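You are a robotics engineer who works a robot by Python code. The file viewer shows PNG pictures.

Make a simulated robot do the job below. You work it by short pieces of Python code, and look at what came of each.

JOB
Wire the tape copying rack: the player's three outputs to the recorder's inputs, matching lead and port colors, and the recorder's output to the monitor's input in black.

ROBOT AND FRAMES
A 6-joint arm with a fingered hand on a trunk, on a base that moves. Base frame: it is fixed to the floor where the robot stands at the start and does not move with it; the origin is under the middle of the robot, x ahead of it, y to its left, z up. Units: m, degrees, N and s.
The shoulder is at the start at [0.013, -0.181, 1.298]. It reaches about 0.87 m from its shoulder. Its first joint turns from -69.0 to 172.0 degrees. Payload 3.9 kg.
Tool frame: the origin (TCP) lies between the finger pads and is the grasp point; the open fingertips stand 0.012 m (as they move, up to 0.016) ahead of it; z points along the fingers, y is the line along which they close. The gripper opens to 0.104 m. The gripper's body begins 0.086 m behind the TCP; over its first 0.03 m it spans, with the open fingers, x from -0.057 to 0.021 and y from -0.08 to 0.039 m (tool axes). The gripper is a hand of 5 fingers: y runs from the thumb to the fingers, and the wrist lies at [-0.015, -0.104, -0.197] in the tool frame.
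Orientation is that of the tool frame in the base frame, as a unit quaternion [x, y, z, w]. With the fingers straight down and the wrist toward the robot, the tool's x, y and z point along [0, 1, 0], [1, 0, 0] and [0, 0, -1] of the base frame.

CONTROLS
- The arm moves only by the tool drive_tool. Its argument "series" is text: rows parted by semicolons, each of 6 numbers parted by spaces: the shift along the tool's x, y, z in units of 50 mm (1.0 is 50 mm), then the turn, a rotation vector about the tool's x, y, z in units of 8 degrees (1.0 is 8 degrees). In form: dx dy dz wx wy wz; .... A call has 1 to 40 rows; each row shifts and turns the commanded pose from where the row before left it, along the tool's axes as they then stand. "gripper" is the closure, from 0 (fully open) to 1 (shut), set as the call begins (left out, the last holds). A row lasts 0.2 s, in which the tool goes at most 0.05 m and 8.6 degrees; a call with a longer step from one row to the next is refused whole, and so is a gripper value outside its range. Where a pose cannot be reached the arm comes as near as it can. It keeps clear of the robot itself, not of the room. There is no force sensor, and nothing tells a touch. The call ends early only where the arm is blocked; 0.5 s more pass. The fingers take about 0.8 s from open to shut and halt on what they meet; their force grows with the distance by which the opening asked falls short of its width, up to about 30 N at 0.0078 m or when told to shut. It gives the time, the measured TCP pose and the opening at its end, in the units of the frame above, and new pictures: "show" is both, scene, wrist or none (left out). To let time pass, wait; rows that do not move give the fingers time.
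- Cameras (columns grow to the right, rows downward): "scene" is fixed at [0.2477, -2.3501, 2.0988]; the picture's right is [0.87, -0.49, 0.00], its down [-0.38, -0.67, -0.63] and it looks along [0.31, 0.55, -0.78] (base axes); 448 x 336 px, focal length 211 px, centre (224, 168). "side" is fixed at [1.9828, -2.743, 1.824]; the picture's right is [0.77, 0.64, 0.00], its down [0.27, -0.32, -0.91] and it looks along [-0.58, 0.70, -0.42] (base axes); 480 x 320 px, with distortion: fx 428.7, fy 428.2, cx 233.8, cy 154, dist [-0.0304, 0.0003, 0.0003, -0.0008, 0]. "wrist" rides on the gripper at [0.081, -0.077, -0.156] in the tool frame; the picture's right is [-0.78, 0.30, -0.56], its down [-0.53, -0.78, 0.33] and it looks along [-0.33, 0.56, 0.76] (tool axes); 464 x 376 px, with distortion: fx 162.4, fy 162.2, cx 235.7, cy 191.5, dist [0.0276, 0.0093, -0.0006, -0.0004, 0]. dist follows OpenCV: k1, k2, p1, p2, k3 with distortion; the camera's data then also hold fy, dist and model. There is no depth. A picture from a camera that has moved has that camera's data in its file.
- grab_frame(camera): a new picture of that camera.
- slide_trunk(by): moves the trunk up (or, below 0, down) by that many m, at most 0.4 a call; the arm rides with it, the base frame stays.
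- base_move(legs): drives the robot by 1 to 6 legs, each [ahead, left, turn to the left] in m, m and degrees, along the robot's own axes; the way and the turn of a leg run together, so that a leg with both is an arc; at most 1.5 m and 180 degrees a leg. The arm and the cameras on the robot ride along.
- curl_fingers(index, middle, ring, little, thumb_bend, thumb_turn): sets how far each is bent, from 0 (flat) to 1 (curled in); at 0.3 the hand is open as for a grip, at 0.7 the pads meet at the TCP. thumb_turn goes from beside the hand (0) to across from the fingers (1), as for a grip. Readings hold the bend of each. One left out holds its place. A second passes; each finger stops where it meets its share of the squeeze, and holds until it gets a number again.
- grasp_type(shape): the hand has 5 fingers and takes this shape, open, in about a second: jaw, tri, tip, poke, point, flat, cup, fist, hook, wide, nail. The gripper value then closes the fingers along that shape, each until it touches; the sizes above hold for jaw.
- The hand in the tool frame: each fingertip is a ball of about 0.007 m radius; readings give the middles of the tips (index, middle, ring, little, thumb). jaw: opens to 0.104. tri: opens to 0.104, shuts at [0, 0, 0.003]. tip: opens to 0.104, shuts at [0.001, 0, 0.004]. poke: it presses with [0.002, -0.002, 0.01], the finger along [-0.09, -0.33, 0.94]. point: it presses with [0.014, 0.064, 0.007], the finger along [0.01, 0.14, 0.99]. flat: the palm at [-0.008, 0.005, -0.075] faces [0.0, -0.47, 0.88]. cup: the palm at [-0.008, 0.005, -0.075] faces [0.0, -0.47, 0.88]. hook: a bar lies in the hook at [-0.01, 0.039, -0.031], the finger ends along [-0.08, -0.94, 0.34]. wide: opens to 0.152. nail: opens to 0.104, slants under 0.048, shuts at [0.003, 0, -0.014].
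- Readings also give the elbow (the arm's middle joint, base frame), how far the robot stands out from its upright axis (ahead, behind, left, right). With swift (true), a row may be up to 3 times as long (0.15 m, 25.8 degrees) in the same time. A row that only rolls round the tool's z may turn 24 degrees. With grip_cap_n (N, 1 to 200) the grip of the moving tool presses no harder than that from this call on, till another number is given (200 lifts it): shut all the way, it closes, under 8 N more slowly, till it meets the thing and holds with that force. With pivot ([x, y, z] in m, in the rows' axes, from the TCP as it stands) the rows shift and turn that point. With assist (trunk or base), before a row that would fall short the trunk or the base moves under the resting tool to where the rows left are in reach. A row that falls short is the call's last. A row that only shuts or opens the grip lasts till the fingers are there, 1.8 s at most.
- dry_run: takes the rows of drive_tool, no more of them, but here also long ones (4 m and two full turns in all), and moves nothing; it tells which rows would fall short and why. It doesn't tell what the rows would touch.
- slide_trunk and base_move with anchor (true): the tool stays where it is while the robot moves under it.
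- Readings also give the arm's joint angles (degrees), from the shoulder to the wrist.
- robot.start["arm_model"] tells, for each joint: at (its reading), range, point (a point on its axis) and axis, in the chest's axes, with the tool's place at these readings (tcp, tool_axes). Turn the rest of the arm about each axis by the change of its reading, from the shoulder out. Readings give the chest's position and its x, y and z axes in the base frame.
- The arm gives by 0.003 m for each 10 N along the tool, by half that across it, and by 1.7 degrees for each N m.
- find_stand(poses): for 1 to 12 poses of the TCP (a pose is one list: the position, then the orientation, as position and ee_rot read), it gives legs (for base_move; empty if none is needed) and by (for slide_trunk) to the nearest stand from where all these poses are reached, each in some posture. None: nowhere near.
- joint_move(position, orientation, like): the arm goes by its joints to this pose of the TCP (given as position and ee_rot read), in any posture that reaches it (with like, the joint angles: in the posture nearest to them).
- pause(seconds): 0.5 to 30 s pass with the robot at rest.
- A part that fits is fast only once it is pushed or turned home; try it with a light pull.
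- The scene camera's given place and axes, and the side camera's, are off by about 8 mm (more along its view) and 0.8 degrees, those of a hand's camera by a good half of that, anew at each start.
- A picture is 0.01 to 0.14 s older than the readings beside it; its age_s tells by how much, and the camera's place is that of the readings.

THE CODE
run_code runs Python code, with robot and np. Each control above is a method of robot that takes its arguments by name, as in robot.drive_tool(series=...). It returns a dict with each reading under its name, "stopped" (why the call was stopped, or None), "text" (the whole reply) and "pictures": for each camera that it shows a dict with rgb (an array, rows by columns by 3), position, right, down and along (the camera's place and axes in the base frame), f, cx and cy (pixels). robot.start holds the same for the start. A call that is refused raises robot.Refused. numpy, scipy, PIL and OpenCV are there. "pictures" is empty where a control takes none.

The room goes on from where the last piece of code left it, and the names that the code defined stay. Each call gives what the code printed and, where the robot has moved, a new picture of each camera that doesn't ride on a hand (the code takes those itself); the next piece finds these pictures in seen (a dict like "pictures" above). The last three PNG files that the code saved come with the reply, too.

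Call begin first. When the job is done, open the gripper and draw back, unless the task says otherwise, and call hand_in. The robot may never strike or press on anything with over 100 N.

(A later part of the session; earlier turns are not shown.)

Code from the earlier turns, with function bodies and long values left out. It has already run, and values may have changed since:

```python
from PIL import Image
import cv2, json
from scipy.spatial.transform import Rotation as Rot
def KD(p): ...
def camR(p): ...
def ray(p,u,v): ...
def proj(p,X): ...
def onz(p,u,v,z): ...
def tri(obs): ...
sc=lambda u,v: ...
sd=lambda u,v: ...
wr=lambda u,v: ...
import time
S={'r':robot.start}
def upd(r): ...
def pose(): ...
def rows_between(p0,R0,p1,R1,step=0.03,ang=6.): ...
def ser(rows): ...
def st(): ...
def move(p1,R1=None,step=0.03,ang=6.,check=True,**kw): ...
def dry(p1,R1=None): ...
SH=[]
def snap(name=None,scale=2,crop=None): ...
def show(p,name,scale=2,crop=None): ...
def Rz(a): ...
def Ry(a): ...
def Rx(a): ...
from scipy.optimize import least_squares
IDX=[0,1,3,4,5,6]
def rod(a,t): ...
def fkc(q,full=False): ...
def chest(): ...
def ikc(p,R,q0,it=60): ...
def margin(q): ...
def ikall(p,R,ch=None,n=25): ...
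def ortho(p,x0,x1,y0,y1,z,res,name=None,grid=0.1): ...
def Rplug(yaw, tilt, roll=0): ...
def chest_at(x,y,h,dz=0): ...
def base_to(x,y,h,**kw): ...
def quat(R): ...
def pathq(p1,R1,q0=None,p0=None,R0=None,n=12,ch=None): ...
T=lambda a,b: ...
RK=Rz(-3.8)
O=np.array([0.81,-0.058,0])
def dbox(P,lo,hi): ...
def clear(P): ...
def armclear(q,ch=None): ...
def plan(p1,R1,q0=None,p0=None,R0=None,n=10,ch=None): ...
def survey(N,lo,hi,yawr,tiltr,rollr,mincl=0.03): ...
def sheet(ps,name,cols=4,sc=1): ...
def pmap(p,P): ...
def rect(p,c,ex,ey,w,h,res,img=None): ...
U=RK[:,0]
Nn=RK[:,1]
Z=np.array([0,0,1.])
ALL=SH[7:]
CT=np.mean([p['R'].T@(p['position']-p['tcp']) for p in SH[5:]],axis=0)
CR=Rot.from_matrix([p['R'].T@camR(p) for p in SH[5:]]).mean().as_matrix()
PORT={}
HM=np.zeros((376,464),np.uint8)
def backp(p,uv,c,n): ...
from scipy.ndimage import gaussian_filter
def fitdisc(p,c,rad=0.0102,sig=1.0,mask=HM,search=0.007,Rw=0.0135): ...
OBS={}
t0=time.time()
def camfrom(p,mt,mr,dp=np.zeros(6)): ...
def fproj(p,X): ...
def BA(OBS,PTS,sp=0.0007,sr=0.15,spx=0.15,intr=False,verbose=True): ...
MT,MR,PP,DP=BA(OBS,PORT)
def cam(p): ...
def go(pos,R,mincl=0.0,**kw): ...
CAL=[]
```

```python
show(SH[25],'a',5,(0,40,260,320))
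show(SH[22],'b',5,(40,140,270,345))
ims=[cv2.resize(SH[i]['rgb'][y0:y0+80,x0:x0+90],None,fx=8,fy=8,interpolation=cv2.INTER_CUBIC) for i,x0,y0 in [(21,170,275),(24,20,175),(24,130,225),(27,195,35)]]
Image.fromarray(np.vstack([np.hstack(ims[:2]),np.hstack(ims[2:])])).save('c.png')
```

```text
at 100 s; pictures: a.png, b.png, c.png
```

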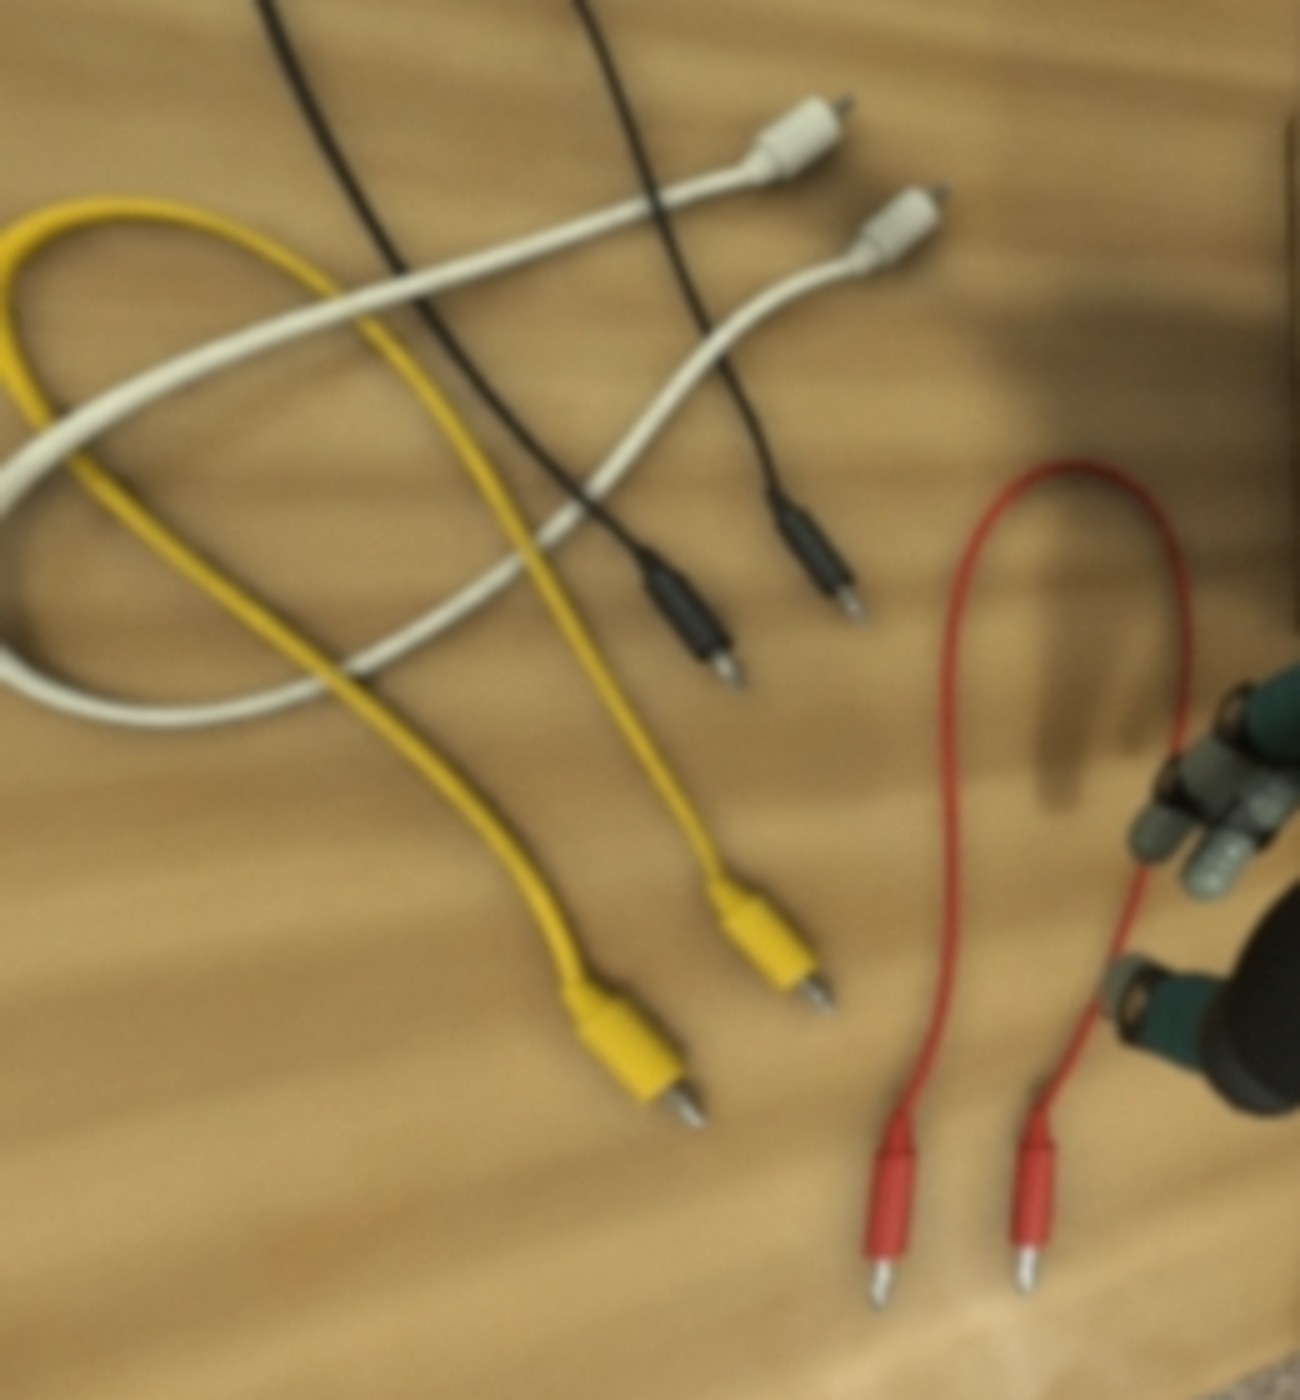

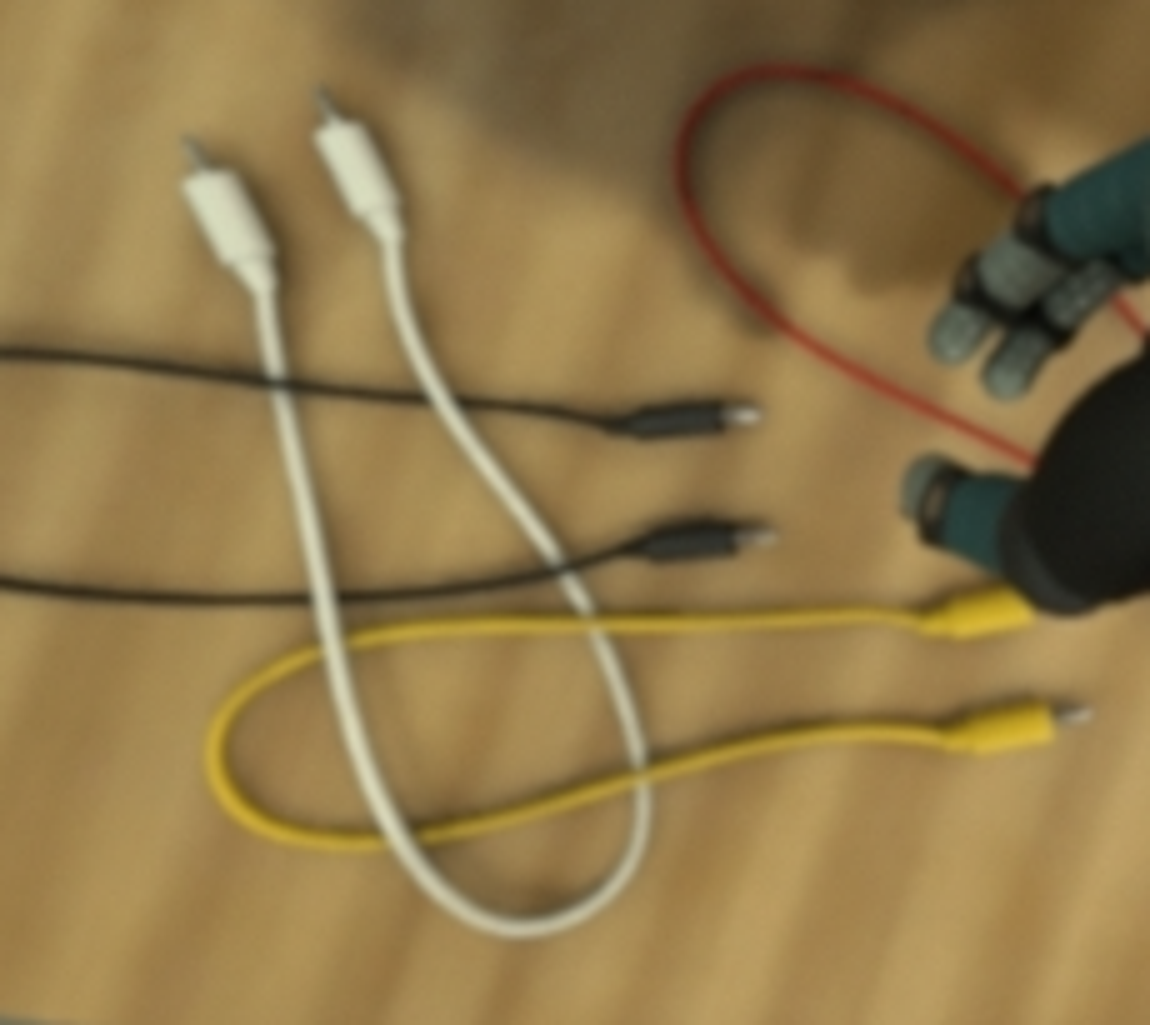

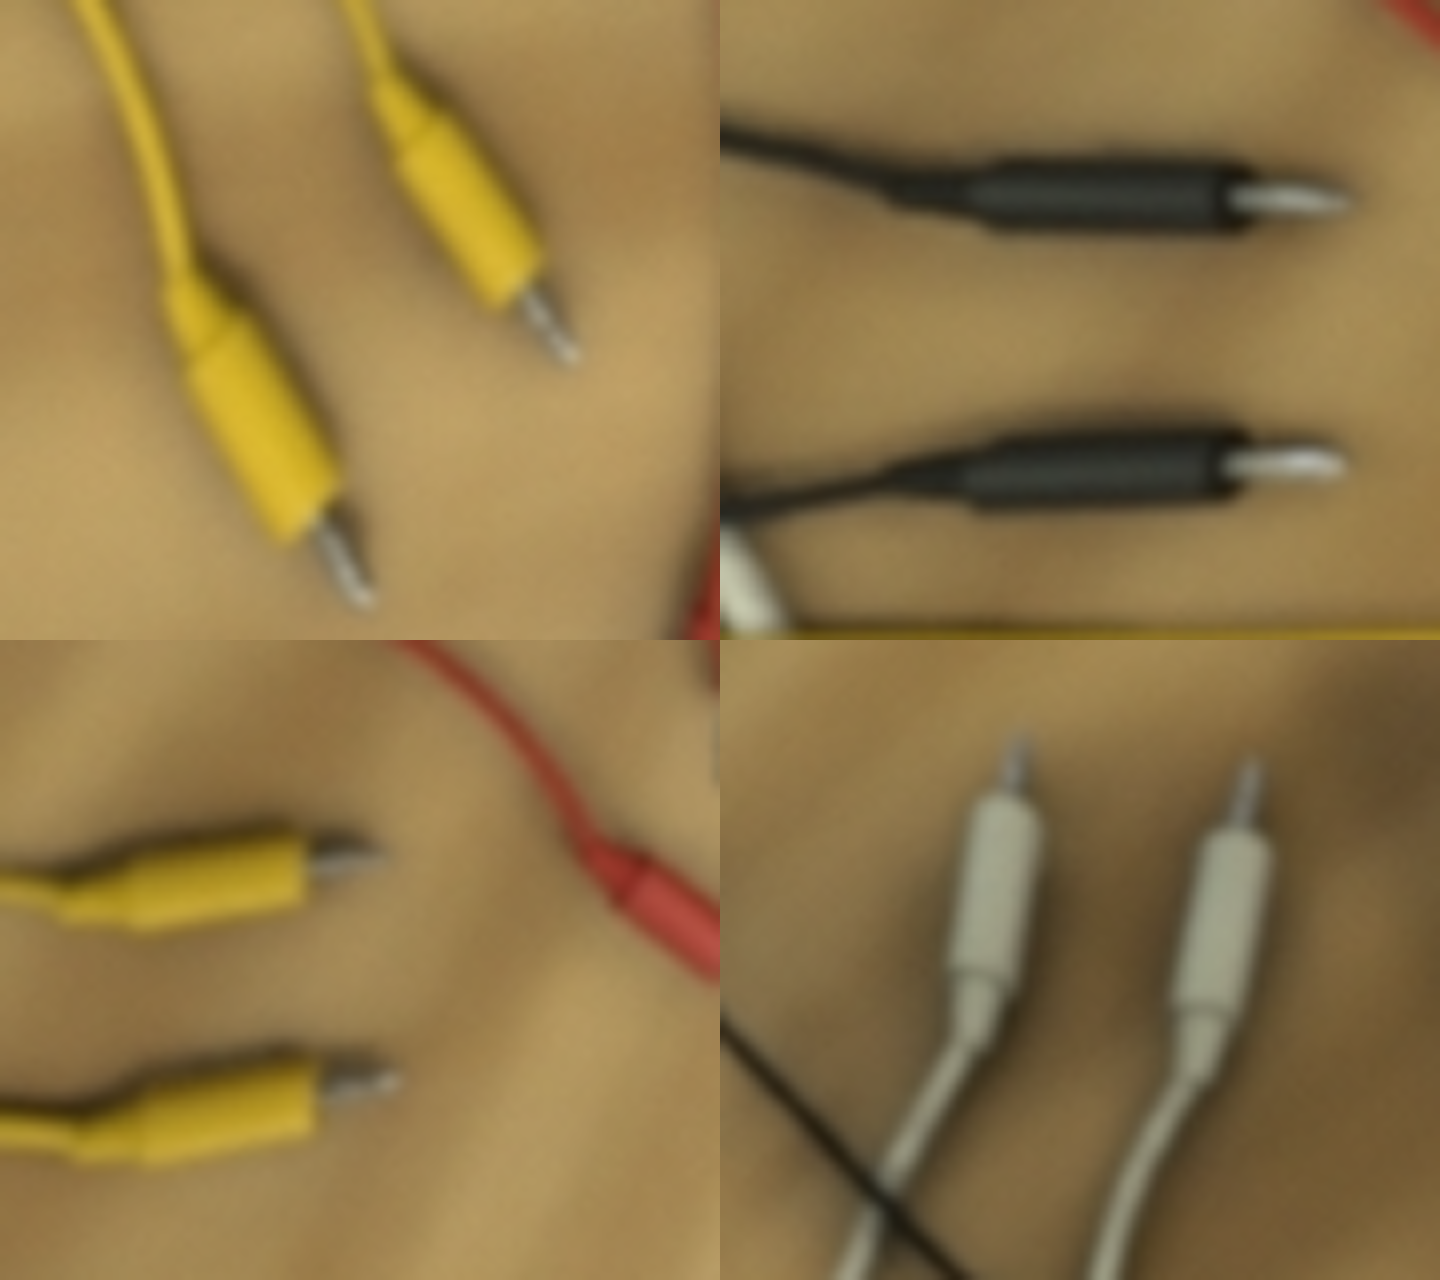

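```python
EX=np.array([1.,0,0]);EY=np.array([0,1.,0])
def gridimg(im,res,c,step=0.01):
    im=im.copy();h,w=im.shape[:2];ov=im.copy()
    for g in np.arange(np.ceil((c[0]-w/2*res)/step),np.floor((c[0]+w/2*res)/step)+1):
        x=int(round((g*step-c[0])/res+w/2-0.5));cv2.line(ov,(x,0),(x,h),(0,255,255),1);cv2.putText(im,'%d'%round(g*step*1000),(x+1,10),0,0.35,(0,255,255),1)
    for g in np.arange(np.ceil((c[1]-h/2*res)/step),np.floor((c[1]+h/2*res)/step)+1):
        y=int(round(-(g*step-c[1])/res+h/2-0.5));cv2.line(ov,(0,y),(w,y),(0,255,255),1);cv2.putText(im,'%d'%round(g*step*1000),(1,y-1),0,0.35,(0,255,255),1)
    return cv2.addWeighted(im,0.75,ov,0.25,0)
def tops(ids,c,w,h,res,name,cols=3):
    ims=[cv2.putText(gridimg(rect(cam(SH[i]),c,EX,EY,w,h,res),res,c),str(i),(30,40),0,0.7,(255,255,255),2) for i in ids]
    while len(ims)%cols: ims.append(np.zeros_like(ims[0]))
    Image.fromarray(np.vstack([np.hstack(ims[i:i+cols]) for i in range(0,len(ims),cols)])).save(name+'.png')
tops([21,22,23,24,25,28],[0.59,-0.165,0.854],0.10,0.10,0.0002,'a')
```

```text
at 100 s; pictures: a.png
```

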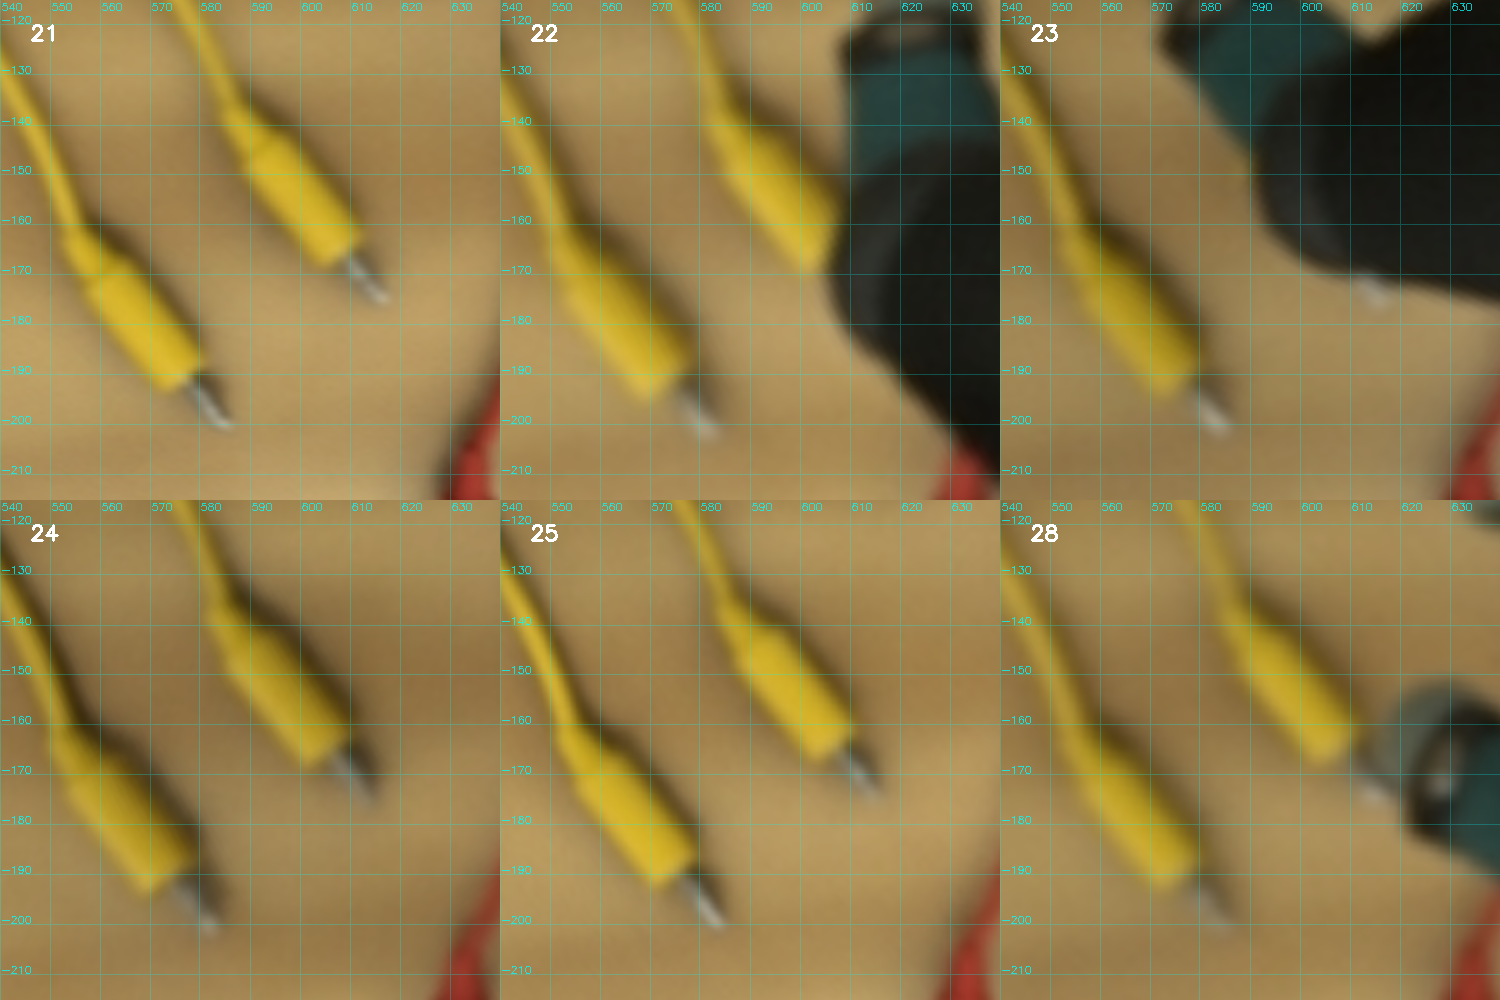

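```python
from scipy.spatial import ConvexHull
TH=np.linspace(0,2*np.pi,16,endpoint=False)
def circ(c,a,r):
    e1=np.cross(a,[0.1,0.2,1.]);e1/=np.linalg.norm(e1);e2=np.cross(a,e1)
    return c+r*1.013*(np.cos(TH)[:,None]*e1+np.sin(TH)[:,None]*e2)
def softhull(uv,GX,GY,w=0.5):
    eq=ConvexHull(uv).equations
    d=(GX[...,None]*eq[:,0]+GY[...,None]*eq[:,1]+eq[:,2]).max(-1)
    return np.clip(0.5-d/w,0,1),d
DIM=dict(Lb=0.024,rb=0.005,Lp=0.013,rp=0.00175,Ls=0.010,rs=0.0038,rc=0.002)
def plugparts(F,a,D):
    return [np.vstack([circ(F,a,D['rb']),circ(F-a*D['Lb'],a,D['rb'])]),
            np.vstack([circ(F,a,D['rp']),circ(F+a*(D['Lp']-0.0015),a,D['rp']),circ(F+a*D['Lp'],a,D['rp']*0.4)]),
            np.vstack([circ(F-a*D['Lb'],a,D['rs']),circ(F-a*(D['Lb']+D['Ls']),a,D['rs']*0.7)])]
class PV:
    def __init__(s,c,F,a,D=DIM,mask=None,pad=4.5,sig=1.0):
        s.c=c;s.sig=sig
        pts=[fproj(c,q) for q in plugparts(F,a,D)];al=np.vstack(pts)
        s.ok=al.min()>3 and al[:,0].max()<460 and al[:,1].max()<372
        if not s.ok: return
        x0,y0=np.maximum(np.floor(al.min(0)).astype(int)-8,0);x1,y1=np.minimum(np.ceil(al.max(0)).astype(int)+9,[464,376])
        s.box=(x0,y0,x1,y1)
        s.GX,s.GY=np.meshgrid(x0+(np.arange((x1-x0)*2)+0.5)/2-0.5,y0+(np.arange((y1-y0)*2)+0.5)/2-0.5)
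        s.img=c['rgb'][y0:y1,x0:x1].astype(float)
        d=np.min([softhull(q,s.GX,s.GY)[1] for q in pts],axis=0)[::2,::2]
        A,B=fproj(c,[F-a*(D['Lb']+0.6*D['Ls']),F]);t=(B-A)/np.linalg.norm(B-A)
        al_=((s.GX-A[0])*t[0]+(s.GY-A[1])*t[1])[::2,::2]
        s.sel=(d<pad)&(al_>0);n0=s.sel.sum()
        if mask is not None: s.sel&=mask[y0:y1,x0:x1]==0
        s.frac=s.sel.sum()/n0
    def dn(s,m,sig=None):
        m=cv2.GaussianBlur(m,(0,0),2*(sig or s.sig));return 0.25*(m[::2,::2]+m[1::2,::2]+m[::2,1::2]+m[1::2,1::2])
    def res(s,F,a,D,out=False):
        pts=[fproj(s.c,q) for q in plugparts(F,a,D)]
        mb,mp,ms=[softhull(q,s.GX,s.GY)[0] for q in pts]
        if (np.array(s.c['position'])-F)@a>0: mb=mb*(1-mp)
        else: mp=mp*(1-mb)
        ms=ms*(1-mb)
        A,B=fproj(s.c,[F-a*D['Lb'],F]);L=np.linalg.norm(B-A);t=(B-A)/L
        al=((s.GX-B[0])*t[0]+(s.GY-B[1])*t[1])/L;la=(-(s.GX-B[0])*t[1]+(s.GY-B[1])*t[0])/L*5
        tot=np.clip(mb+mp+ms,0,1);bg=1-tot;ao=cv2.GaussianBlur(tot,(0,0),7)
        bs=[bg,bg*al,bg*la,bg*ao,bg*ao*la,mb,mb*la,mb*la*la,mb*al,mp,ms,ms*la]
        M=np.stack([s.dn(b)[s.sel] for b in bs],1);y=s.img[s.sel]
        co=np.linalg.solve(M.T@M+1e-3*np.eye(M.shape[1]),M.T@y);e=M@co-y
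        if out:
            im=s.img.copy();im[s.sel]=M@co;return im
        return e.ravel()
def dirv(yaw,pit=0): return np.array([np.cos(yaw)*np.cos(pit),np.sin(yaw)*np.cos(pit),np.sin(pit)])
def fitplug(ids,F0,yaw0,dims=False,D=None,fixz=None,verbose=True,name=None,cams=None):
    D=dict(D or DIM);F=np.array(F0,float);yaw=np.radians(yaw0);pit=0.
    cams=cams or [cam(SH[i]) for i in ids]
    for it in range(2):
        V=[PV(c,F,dirv(yaw,pit),D,HM,pad=6 if it==0 else 4.5) for c in cams];V=[v for v in V if v.ok and v.frac>0.9]
        def un(x):
            d=dict(D)
            if dims and it==1: d['Lb']+=x[5]*1e-3;d['rb']+=x[6]*1e-3;d['Lp']+=x[7]*1e-3
            return F+x[:3]*1e-3,yaw+x[3]*0.03,pit+x[4]*0.03,d
        def res(x):
            f,y,p_,d=un(x);a=dirv(y,p_)
            e=[v.res(f+x[8+3*j:11+3*j]*1e-3,a,d)/25 for j,v in enumerate(V)]
            pri=[x[8:]/0.7,x[:8]/20,[p_/0.02]]
            if fixz is not None: pri.append([(f[2]-fixz)/0.0002])
            return np.concatenate(e+pri)
        x=np.zeros(8+3*len(V))
        def jac(x):
            r0=res(x);return np.stack([(res(x+0.05*e)-r0)/0.05 for e in np.eye(len(x))],1)
        s=least_squares(res,x,jac=jac,max_nfev=12,xtol=1e-3);x=s.x
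        F,yaw,pit,D=un(x)
    if verbose: print('F',F,'yaw %.1f pit %.1f'%(np.degrees(yaw),np.degrees(pit)),{k:round(v*1e3,2) for k,v in D.items()} if dims else '',[v.c['id'] for v in V],'offs',np.round(x[8:].reshape(-1,3),1).tolist())
    if name:
        ims=[]
        for j,v in enumerate(V):
            a_=np.vstack([v.img,v.res(F+x[8+3*j:11+3*j]*1e-3,dirv(yaw,pit),D,True)]);ims.append(cv2.resize(np.clip(a_,0,255).astype('u1'),(300,600),interpolation=cv2.INTER_CUBIC))
        Image.fromarray(np.hstack(ims)).save(name+'.png')
    return F,np.degrees(yaw),D
t0=time.time()
Y1=fitplug([21,22,23,24,25,28],[0.576,-0.191,0.856],-52,dims=True,name='a')
Y2=fitplug([21,24,25],[0.607,-0.165,0.856],-52,dims=True)
print(time.time()-t0)
tops([21,22,23,24,25,27],[0.62,-0.05,0.856],0.25,0.42,0.0005,'b')
```

```text
F [ 0.5779 -0.1879  0.8624] yaw -53.3 pit 0.4 {'Lb': np.float64(25.63), 'rb': np.float64(5.15), 'Lp': np.float64(15.0), 'rp': 1.75, 'Ls': 10.0, 'rs': 3.8, 'rc': 2.0} [21, 22, 23, 24, 25, 28] offs [[-1.0, -0.3, -0.0], [0.0, 0.1, 0.2], [0.6, 0.7, -0.4], [0.5, -0.4, -0.0], [-0.4, -0.0, 0.3], [0.3, -0.2, -0.0]]
F [ 0.6083 -0.1641  0.8606] yaw -51.4 pit -0.4 {'Lb': np.float64(25.37), 'rb': np.float64(5.86), 'Lp': np.float64(11.91), 'rp': 1.75, 'Ls': 10.0, 'rs': 3.8, 'rc': 2.0} [21, 24, 25] offs [[-0.5, -0.1, -0.1], [0.5, -0.0, 0.0], [-0.0, 0.1, 0.1]]
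36.046876668930054
at 100 s; pictures: a.png, b.png
```

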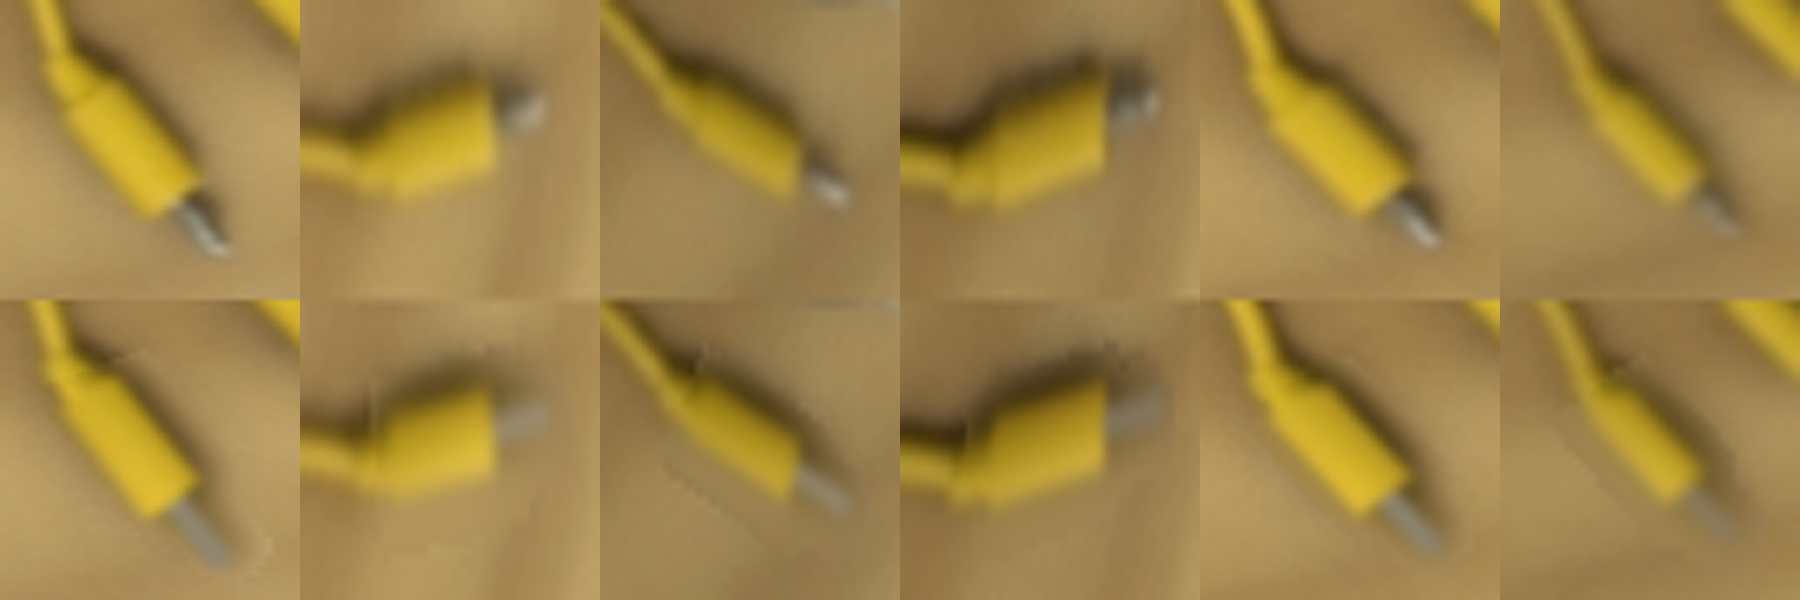

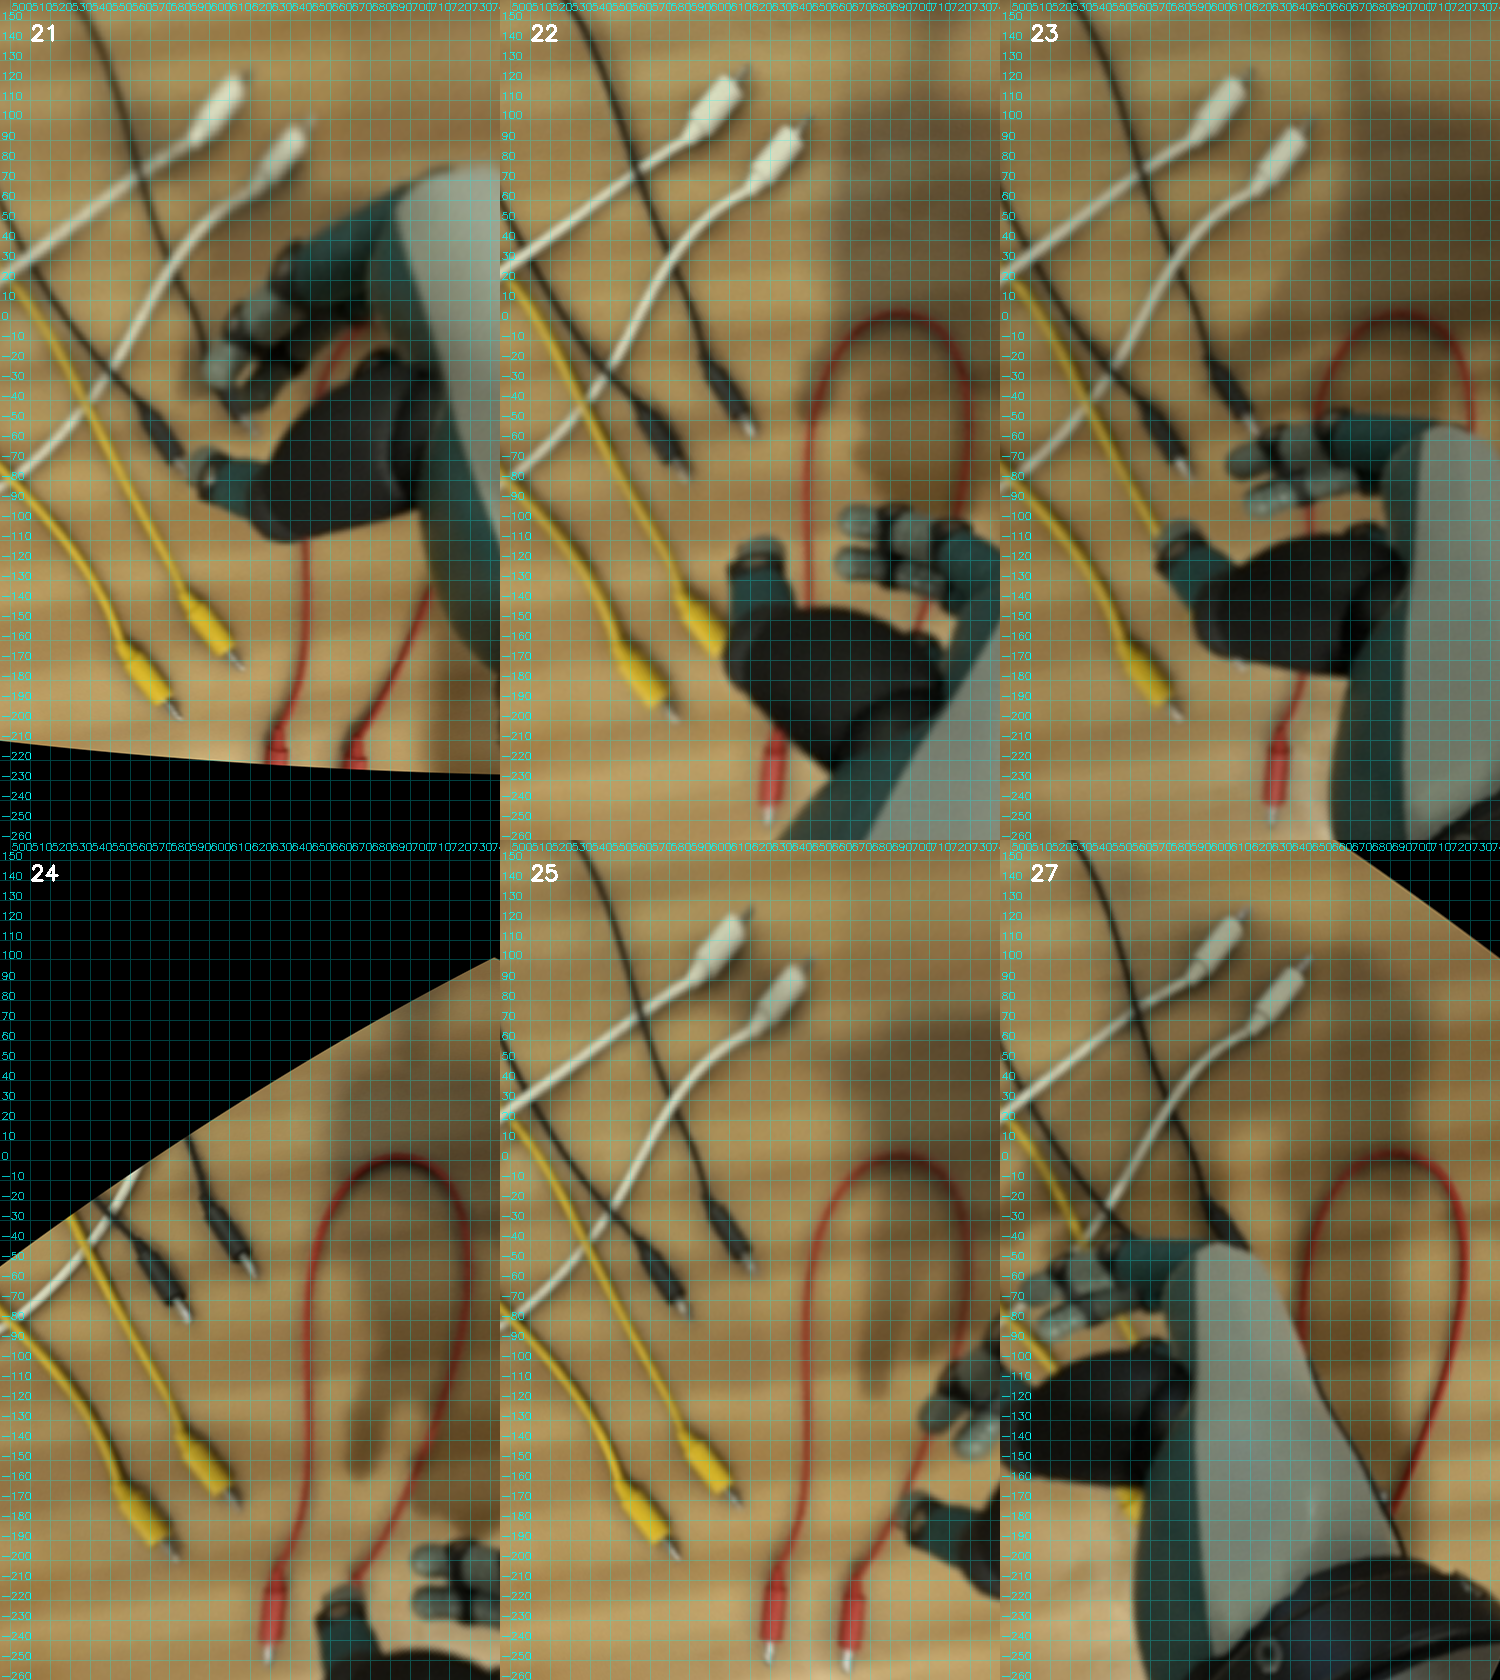

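```python
DIM.update(Lb=0.025,rb=0.0054,Lp=0.013)
def fit2d(c,F,yaw,D=DIM,mask=HM,search=4):
    a=dirv(np.radians(yaw));M=F-a*D['Lb']/2;d=M-c['position'];d/=np.linalg.norm(d)
    e1=np.cross(d,a);e1/=np.linalg.norm(e1);e2=np.cross(d,e1);F=np.array(F,float)
    for it in range(2):
        v=PV(c,F,a,D,mask,pad=6 if it==0 else 4.5)
        if not v.ok or v.frac<0.9: return None
        f=lambda x:v.res(F+1e-3*(x[0]*e1+x[1]*e2),a,D)
        def jac(x):
            r0=f(x);return np.stack([(f(x+0.05*e)-r0)/0.05 for e in np.eye(2)],1)
        x0=np.zeros(2)
        if it==0:
            G=[np.array([i,j],float) for i in np.arange(-search,search+1,2) for j in np.arange(-search,search+1,2)];x0=min(G,key=lambda g:(f(g)**2).sum())
        s=least_squares(f,x0,jac=jac,max_nfev=10,xtol=1e-3);F=F+1e-3*(s.x[0]*e1+s.x[1]*e2)
    return fproj(c,F-a*D['Lb']/2)[0],np.sqrt(np.mean(s.fun**2))
PL={'Y1':([0.5775,-0.1885,0.860],-53),'Y2':([0.608,-0.164,0.860],-52),'R1':([0.630,-0.241,0.860],-93),'R2':([0.669,-0.244,0.860],-93),
    'K1':([0.582,-0.069,0.860],-55),'K2':([0.615,-0.047,0.860],-57),'W1':([0.643,0.092,0.860],53),'W2':([0.612,0.116,0.860],52)}
PTS=dict(PP);t0=time.time()
for n,(F,y) in PL.items():
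    F=np.array(F);PTS[n]=F-dirv(np.radians(y))*DIM['Lb']/2;s=n
    for i in range(21,29):
        f=fit2d(cam(SH[i]),F,y)
        if f is not None:
            s+=' %d:%s|%.1f'%(i,np.round(f[0]-fproj(cam(SH[i]),PTS[n])[0],1),f[1]);OBS[(i,n)]=f[0]
    print(s)
for i in [22,24,25,26,28]:
    for n in ['pIy','pIw','pIr']:
        f=fitdisc(cam(SH[i]),PP[n],search=0.002)
        if f is not None and f[2]<0.08: OBS[(i,n)]=f[0];print(i,n,f[1:])
print(time.time()-t0)
MT,MR,PP,DP=BA(OBS,PTS,spx=0.2)
for n in PP: print(n,PP[n])
```

```text
Y1 21:[-0.7  0.3]|7.2 22:[-0.1  0.8]|6.1 23:[-0.2 -0.3]|6.1 24:[0.1 0.4]|5.2 25:[-0.7  0. ]|6.2 28:[-0.1  0.3]|5.1
Y2 21:[-0.2  0.3]|4.7 24:[ 0.4 -0.1]|5.7 25:[-0.1 -0. ]|5.1
R1 23:[ 0.4 -3.3]|6.2 25:[ 0.6 -2.8]|6.5
R2 25:[-0.  -1.8]|6.9
K1 22:[2.2 0.4]|5.4 24:[ 5.1 -1.2]|7.0 25:[2.4 1.3]|6.2 26:[ 1.8 -1.8]|5.2 28:[2.2 0.8]|5.1
K2 22:[ 2.7 -0.9]|7.1 24:[ 5.2 -0.7]|6.7 25:[2.1 1.9]|5.8 26:[ 2.7 -2. ]|5.0 28:[2.  0.8]|5.5
W1 21:[-0.2  2.1]|5.0 22:[1.2 1. ]|6.9 23:[1.2 1. ]|4.5 25:[-0.  2.]|6.2 26:[2.4 0.3]|4.8 27:[-0.8  3. ]|6.3 28:[0.5 1.6]|4.4
W2 21:[0.2 1.6]|4.3 22:[1.4 0.3]|5.2 23:[1.7 0.3]|3.3 25:[1.1 2.7]|6.2 26:[ 2.3 -0.4]|3.9 27:[-0.2  2. ]|5.2 28:[1.3 1.3]|3.3
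24 pIw (array([-0.8259,  0.8822]), np.float64(0.04023445103163924))
24 pIr (array([-1.6284,  1.2934]), np.float64(0.03713360019678039))
25 pIr (array([-1.2644,  2.041 ]), np.float64(0.027183415272236732))
26 pIy (array([0.2116, 0.4384]), np.float64(0.042505647385988915))
26 pIw (array([-0.2364,  0.6607]), np.float64(0.028208772658235376))
26 pIr (array([-0.8384,  1.0785]), np.float64(0.035999453253959174))
21.653708696365356
mount [ 1.4149 -1.3692 -1.8389  5.3838  9.0706 -7.239   0.      0.      0.     -0.    ] sd [0.5897 0.6368 0.6309 1.7301 1.3892 1.3714 1.     1.     1.     1.    ] px rms 0.11125602814978082
7 [-0.3  0.1 -0.3] [-0.09  0.02  0.09] 0.03 11
8 [-0.1  0.1  0.1] [0.03 0.02 0.04] 0.04 11
9 [ 0.5 -2.  -0.3] [-0.06  0.11  0.05] 0.04 9
10 [-0.3 -0.5  0.2] [-0.05 -0.05  0.07] 0.05 8
11 [ 0.1 -0.2  0.2] [ 0.03 -0.03  0.01] 0.22 10
12 [-0.1  1.2  0.9] [0.08 0.03 0.  ] 0.11 11
13 [-0.3  0.3  0.8] [0.08 0.03 0.03] 0.04 9
14 [ 0.2 -0.1  0.1] [ 0.   -0.03 -0.06] 0.05 9
15 [-0.2 -0.2 -0.3] [-0.05  0.04 -0.06] 0.05 9
16 [0.1 0.2 0.1] [ 0.02 -0.08  0.  ] 0.04 9
17 [-0.2 -0.6 -0.7] [-0.08  0.01  0.05] 0.03 12
18 [0.3 0.2 0.2] [ 0.04 -0.01 -0.01] 0.05 6
19 [ 0.2  0.8 -1.1] [ 0.   -0.04 -0.01] 0.07 7
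20 [0.1 0.3 0.1] [ 0.03 -0.01 -0.01] 0.15 6
21 [-0.5  0.1  0.6] [0.04 0.01 0.02] 0.12 4
22 [ 0.6  0.5 -1.2] [-0.14 -0.08 -0.05] 0.33 5
23 [-0.7 -0.2 -0.3] [0.03 0.03 0.  ] 0.14 4
24 [ 0.5 -0.1  0.1] [-0.02  0.   -0.07] 0.12 6
25 [ 0.3 -0.5 -0.1] [0.06 0.09 0.11] 0.13 9
26 [-0.5  0.1  0.5] [-0.05  0.03 -0.13] 0.14 7
27 [0.5 0.1 0.1] [ 0.   -0.04 -0.03] 0.08 2
28 [-0.3 -0.2 -0.2] [0.06 0.01 0.07] 0.12 5
K1 [ 0.5772 -0.0606  0.8574]
K2 [ 0.6101 -0.0375  0.8548]
R1 [ 0.6315 -0.2271  0.8546]
R2 [ 0.9367 -0.9969 -1.5597]
W1 [0.6348 0.0822 0.8554]
W2 [0.6044 0.1078 0.8544]
Y1 [ 0.5679 -0.1793  0.856 ]
Y2 [ 0.5994 -0.1546  0.856 ]
mI [ 1.1979 -0.0812  0.9924]
mO [ 1.2774 -0.0863  0.9926]
pIr [ 0.8833 -0.0615  0.8956]
pIw [ 0.8473 -0.0593  0.8959]
pIy [ 0.8113 -0.0572  0.8958]
pOr [ 1.0314 -0.0707  0.896 ]
pOw [ 0.9952 -0.0683  0.8959]
pOy [ 0.9594 -0.0661  0.8959]
rIr [ 1.1773 -0.0797  0.8964]
rIw [ 1.1413 -0.0774  0.8963]
rIy [ 1.1054 -0.0752  0.8962]
rO [ 1.3369 -0.0109  0.828 ]
at 100 s; pictures: none, as the robot has not moved
```

```python
ZT=0.850
del PP['R2']; OBS.pop((25,'R2')); OBS.pop((17,'rO')); PP['rO']=np.array([1.2853,-0.0865,0.8962])
go([0.68,-0.18,0.96],Rplug(110,25,30),0.02)
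upd(robot.grasp_type(shape='tip'))
upd(robot.drive_tool(series='0 0 0 0 0 0',gripper=0.88))
for tilt,roll in [(10,35),(20,30),(25,30),(30,30),(35,30),(45,30)]:
    h=S['r']['robot x, y, heading'][2]
    if go([0.68,-0.18,0.94],Rplug(h,tilt,roll),0.02) is None: continue
    bx,by,h=S['r']['robot x, y, heading'];f=dirv(np.radians(h));p,R=pose()
    print(tilt,roll,'ahead of TCP',round(S['r']['stands out'][0]-(p-[bx,by,0])@f,4),'lens',round((R@MT)@f,4),S['r']['fingertips'][0],S['r']['fingertips'][4])
snap('a',5,(180,150,310,280));
```

```text
10 35 ahead of TCP 0.0128 lens 0.0536 [0.0004, 0.0125, 0.0035] [0.0002, -0.0138, 0.0031]
20 30 ahead of TCP 0.011 lens 0.0237 [0.0004, 0.0125, 0.0035] [0.0002, -0.0138, 0.0031]
25 30 ahead of TCP 0.011 lens 0.0081 [0.0004, 0.0125, 0.0035] [0.0002, -0.0138, 0.0031]
30 30 ahead of TCP 0.0125 lens -0.0076 [0.0004, 0.0125, 0.0035] [0.0002, -0.0138, 0.0031]
35 30 ahead of TCP 0.0132 lens -0.0228 [0.0004, 0.0125, 0.0035] [0.0002, -0.0138, 0.0031]
no IK path 0.7
at 109 s; pictures: scene, side, a.png
```

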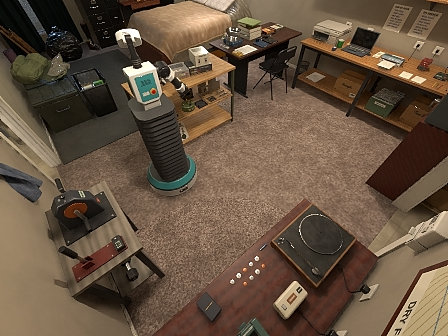

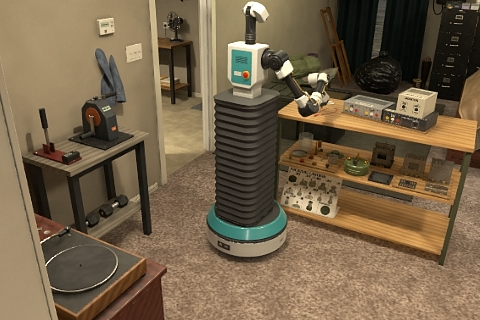

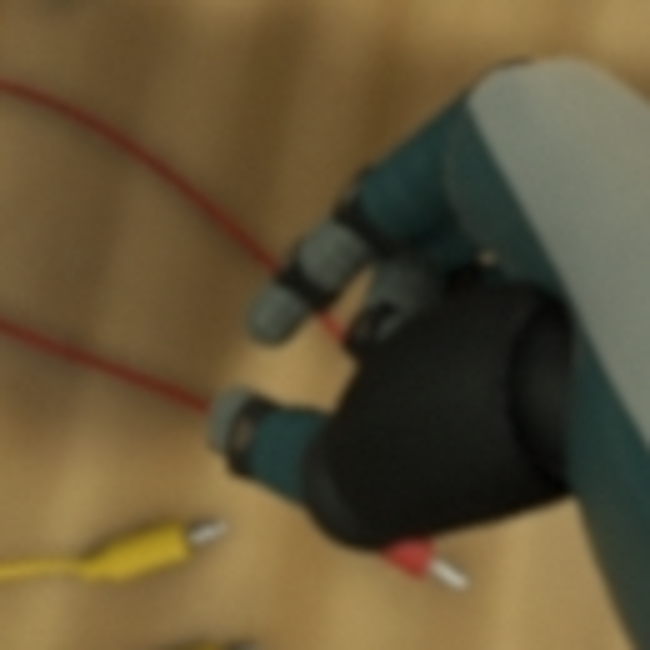

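```python
def tabledist(x,y):
    Tt=(np.array([x,y,0.4])-np.array([0.42,-0.345,0]))@Rz(9.6);return float(dbox(Tt,(0,0,0),(1.24,0.62,ZT)))
def edge_y(x,gap=0.36): return -0.345+0.169*(x-0.42)-gap/np.cos(np.radians(9.6))
t0=time.time()
for h in [95,130,165,200,235]:
    for bx in [0.3,0.5,0.7,0.9,1.1]:
        by=edge_y(bx)
        o=ikall([0.568,-0.179,0.857],Rplug(-53,35,0),chest_at(bx,by,h),n=14)
        if o: print(h,bx,[ (np.round(q[IDX]).astype(int).tolist()) for q in o])
print(time.time()-t0)
```

```text
165 0.5 [[-48, 70, 52, -41, 88, 72], [-54, 85, 67, 153, -78, -98]]
165 0.7 [[-7, 61, 77, 111, -90, -57], [-2, 54, 52, -78, 97, 101]]
165 0.9 [[37, 31, 46, 71, -104, -55]]
200 0.9 [[-46, 68, 53, -22, 73, 92]]
6.125239372253418
at 109 s; pictures: none, as the robot has not moved
```

```python
def yawscan(pos,tilt,roll,ch,mm=3):
    c,C=ch;res=[]
    for y0 in [0,60,120,180,240,300]:
        for q0 in ikall(pos,Rplug(y0,tilt,roll),ch,n=8):
            if margin(q0)<mm: continue
            if any(any(abs((yy-y0+180)%360-180)<3 and np.abs(qq-q0).max()<6 for yy,qq in r) for r in res): continue
            tr=[(y0,q0)]
            for sg in (1,-1):
                q=q0;y=y0
                for k in range(70):
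                    y+=5*sg;q2,ok=ikc(C.T@(np.array(pos)-c),C.T@Rplug(y,tilt,roll),q,15)
                    if not ok or margin(q2)<mm or np.abs(q2-q).max()>30: break
                    q=q2;tr.append((y,q))
            res.append(sorted(tr,key=lambda t:t[0]))
    return [(r[0][0],r[-1][0],np.round(r[0][1][IDX]).astype(int).tolist(),np.round(r[-1][1][IDX]).astype(int).tolist()) for r in res]
t0=time.time()
for tilt in [0,35]:
  for dx in [0.0,0.2,0.35,0.5]:
    for dy in [0.35,0.5]:
        print(tilt,'right',dx,'ahead',dy,yawscan([dx,dy,0.857],tilt,0,chest_at(0,0,90)))
print(time.time()-t0)
```

```text
0 right 0.0 ahead 0.35 [(230, 290, [-8, -9, 114, -160, 83, 128], [11, -7, 91, -149, 112, 81])]
0 right 0.0 ahead 0.5 [(225, 315, [18, -6, 84, -160, 75, 135], [55, -6, 20, -155, 99, 49]), (245, 320, [23, -20, 84, 13, -89, -58], [56, -17, 27, 22, -105, -122])]
0 right 0.2 ahead 0.35 [(160, 275, [-14, -20, 123, -25, -70, 9], [4, 18, 112, 59, -108, -73])]
0 right 0.2 ahead 0.5 [(60, 285, [38, -14, 50, -41, -111, 124], [37, 8, 65, 44, -111, -97])]
0 right 0.35 ahead 0.35 [(75, 290, [5, 3, 99, -35, -111, 94], [10, 38, 93, 76, -111, -97]), (200, 295, [-24, 65, 100, -108, 34, 163], [15, 40, 67, -111, 110, 55])]
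0 right 0.35 ahead 0.5 [(25, 285, [56, 5, 20, -15, -108, 150], [51, 21, 34, 45, -107, -118]), (185, 280, [11, 38, 81, -135, 58, 167], [53, 29, 13, -134, 97, 47])]
0 right 0.5 ahead 0.35 [(100, 170, [-7, 57, 98, -160, 87, -91], [-38, 85, 87, -108, 15, -161]), (65, 205, [8, 27, 89, -9, -110, 106], [-62, 97, 92, 32, 15, 45]), (180, 295, [-38, 79, 83, -76, 15, 154], [33, 47, 30, -125, 111, 25]), (100, 195, [-7, 57, 98, -160, 87, -91], [-61, 112, 82, -143, -17, -116]), (200, 280, [-39, 84, 100, 93, -17, -22], [22, 47, 62, 77, -109, -114])]
0 right 0.5 ahead 0.5 [(50, 230, [59, 16, 8, -25, -86, 121], [44, 38, 36, 63, -82, -84]), (170, 225, [15, 48, 61, -126, 49, 166], [46, 42, 12, -111, 73, 77])]
35 right 0.0 ahead 0.35 [(200, 260, [-8, 3, 104, -134, 70, 167], [20, -2, 70, -136, 110, 121]), (205, 240, [-7, -18, 116, 27, -88, -14], [10, -13, 100, 39, -109, -32])]
35 right 0.0 ahead 0.5 [(180, 250, [9, -20, 96, 12, -66, 7], [51, -8, 34, 43, -94, -52])]
35 right 0.2 ahead 0.35 [(125, 245, [-27, -17, 123, -24, -47, 61], [12, 22, 93, 73, -108, -36]), (190, 255, [-16, 39, 97, -98, 48, 166], [19, 23, 64, -115, 110, 113])]
35 right 0.2 ahead 0.5 [(40, 110, [28, -14, 72, 118, 110, -38], [0, 4, 109, 157, 67, -96]), (95, 240, [4, -19, 88, -59, -61, 108], [48, 13, 38, 56, -101, -55])]
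35 right 0.35 ahead 0.35 [(30, 245, [6, -5, 88, -53, -110, 152], [20, 37, 71, 82, -110, -54]), (50, 80, [-5, 12, 117, 140, 110, -52], [-18, 28, 125, 159, 90, -58]), (165, 250, [-34, 59, 93, -66, 18, 161], [26, 37, 41, -111, 111, 96])]
35 right 0.35 ahead 0.5 [(25, 215, [38, -4, 40, -45, -104, 169], [47, 29, 31, 68, -90, -51]), (30, 85, [33, 6, 67, 135, 112, -34], [6, 19, 101, 158, 81, -72])]
35 right 0.5 ahead 0.35 [(20, 125, [12, 16, 78, -29, -112, 159], [-48, 68, 94, -35, -17, 166]), (150, 205, [-41, 66, 84, -12, 12, 123], [25, 50, 16, -87, 92, 102]), (160, 215, [-35, 80, 86, 150, -19, -32], [35, 48, 29, 83, -100, -65])]
35 right 0.5 ahead 0.5 [(20, 60, [48, 20, 35, 146, 99, -26], [18, 29, 79, 161, 86, -56]), (25, 175, [44, 11, 28, -38, -91, 164], [33, 44, 40, 84, -66, -28])]
12.825352430343628
at 109 s; pictures: none, as the robot has not moved
```

```python
go([0.68,-0.22,1.0],Rplug(100,30,30),0.02)
base_to(0.55,-1.1,95)
bx,by,h=S['r']['robot x, y, heading']
pos=[bx+0.33,by+0.5,0.98];R=Rplug(150,35,0)
o=ikall(pos,R);print([np.round(q[IDX]).astype(int).tolist() for q in o])
qa=[q for q in o if q[5]<0][0]
r=upd(robot.joint_move(position=pos,orientation=quat(R),like=qa.tolist())); st()
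for y,t,ro in [(86,35,0),(86,35,15),(86,35,30),(86,40,15),(60,35,0),(230,35,0)]:
    for pos in ([bx+0.25,by+0.62,0.896],[bx+0.38,by+0.58,0.896]):
        q,m,cl=plan(pos,Rplug(y,t,ro)); print(y,t,ro,None if q is None else np.round(q[IDX]),dry(pos,Rplug(y,t,ro)).split('\n')[0][:200])
```

```text
base [0.5518, -1.0974, 95.3] [0.7814, -0.6151, 0.9989]
[[-12, 74, 101, -120, 32, -115], [-14, 58, 118, 32, -47, 80], [-46, 100, 108, -20, -18, 168]]
t 119.6 pos [0.8821, -0.5971, 0.98] q [0.247, 0.92, 0.078, -0.293] w 0.0104 J [-13.8, 57.2, 0.0, 119.1, 31.6, -47.5, 80.2] elbow [1.0124, -1.0527, 1.118]
86 35 0 [ 26.  -5.  68. -50. -74. 119.] every row is in reach
86 35 0 [ 18.  11.  80. -32. -73. 113.] every row is in reach
86 35 15 [ 26.  -2.  76. -31. -77. 116.] every row is in reach
86 35 15 [ 17.  17.  86. -12. -78. 114.] every row is in reach
86 35 30 [ 25.   4.  82. -12. -80. 118.] every row is in reach
86 35 30 [ 16.  25.  88.   9. -79. 118.] every row is in reach
86 40 15 [ 23.  -2.  77. -34. -73. 120.] every row is in reach
86 40 15 [ 15.  17.  87. -14. -73. 119.] every row is in reach
60 35 0 [ 40.  -8.  44. -55. -89. 146.] every row is in reach
60 35 0 [ 29.   6.  63. -44. -88. 135.] every row is in reach
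230 35 0 None would fall short: row 10, 11 (row 10: the arm is stretched; short by 0.015 m and 7.0 degrees; the last pose is in reach with the trunk moved by -0.25 m; with assist the robot looks for a place from wh
230 35 0 None would fall short: row 9, 10, 11 (row 9: the arm is stretched; short by 0.009 m and 5.0 degrees; the last pose is in reach with the trunk moved by -0.25 m; with assist the robot looks for a place from
at 120 s; pictures: scene, side
```

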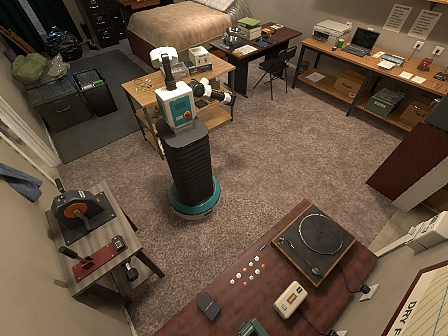

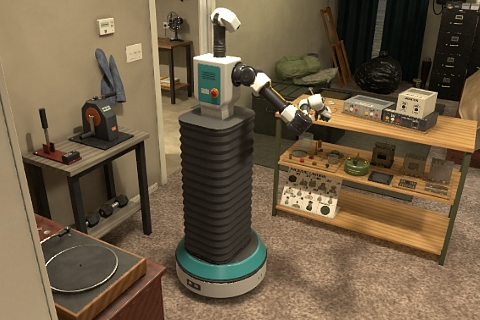

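```python
upd(robot.drive_tool(series='0 0 0 0 0 0',gripper=0.78))
bx,by,h=S['r']['robot x, y, heading'];f=dirv(np.radians(h));rt=dirv(np.radians(h-90))
found=[]
for d,hh,base in [(0,h,np.array([bx,by,0])+0.55*f+0.25*rt),(3,h-90,np.array([bx,by,0])+0.25*f+0.68*rt)]:
    for ph in range(-180,180,30):
        for z in [1.0,1.15]:
            q,m,cl=plan(base+[0,0,z],Rplug(hh,125,ph),n=14)
            if q is not None and m>3: found.append((d,hh,base+[0,0,z],ph)); print(d,ph,z,np.round(q[IDX]),round(m),round(cl,2))
```

```text
0 -180 1.0 [ 11.  30. 112.  64. -64. -96.] 26 0.25
0 -180 1.15 [ 26.  37. 121.  68. -76. -78.] 19 0.32
0 -150 1.0 [   9.   40.  100.  107.  -47. -108.] 26 0.25
0 -150 1.15 [ 16.  51. 114. 101. -44. -81.] 22 0.32
0 -120 1.0 [  11.   37.   80.  145.  -54. -125.] 11 0.25
0 -90 1.15 [ 11.  22.  85. -20.  46.  56.] 25 0.32
0 150 1.0 [  17.    9.  115.   25.  -88. -112.] 25 0.25
0 150 1.15 [  36.   10.  122.   29. -110. -103.] 5 0.32
at 120 s; pictures: scene, side
```

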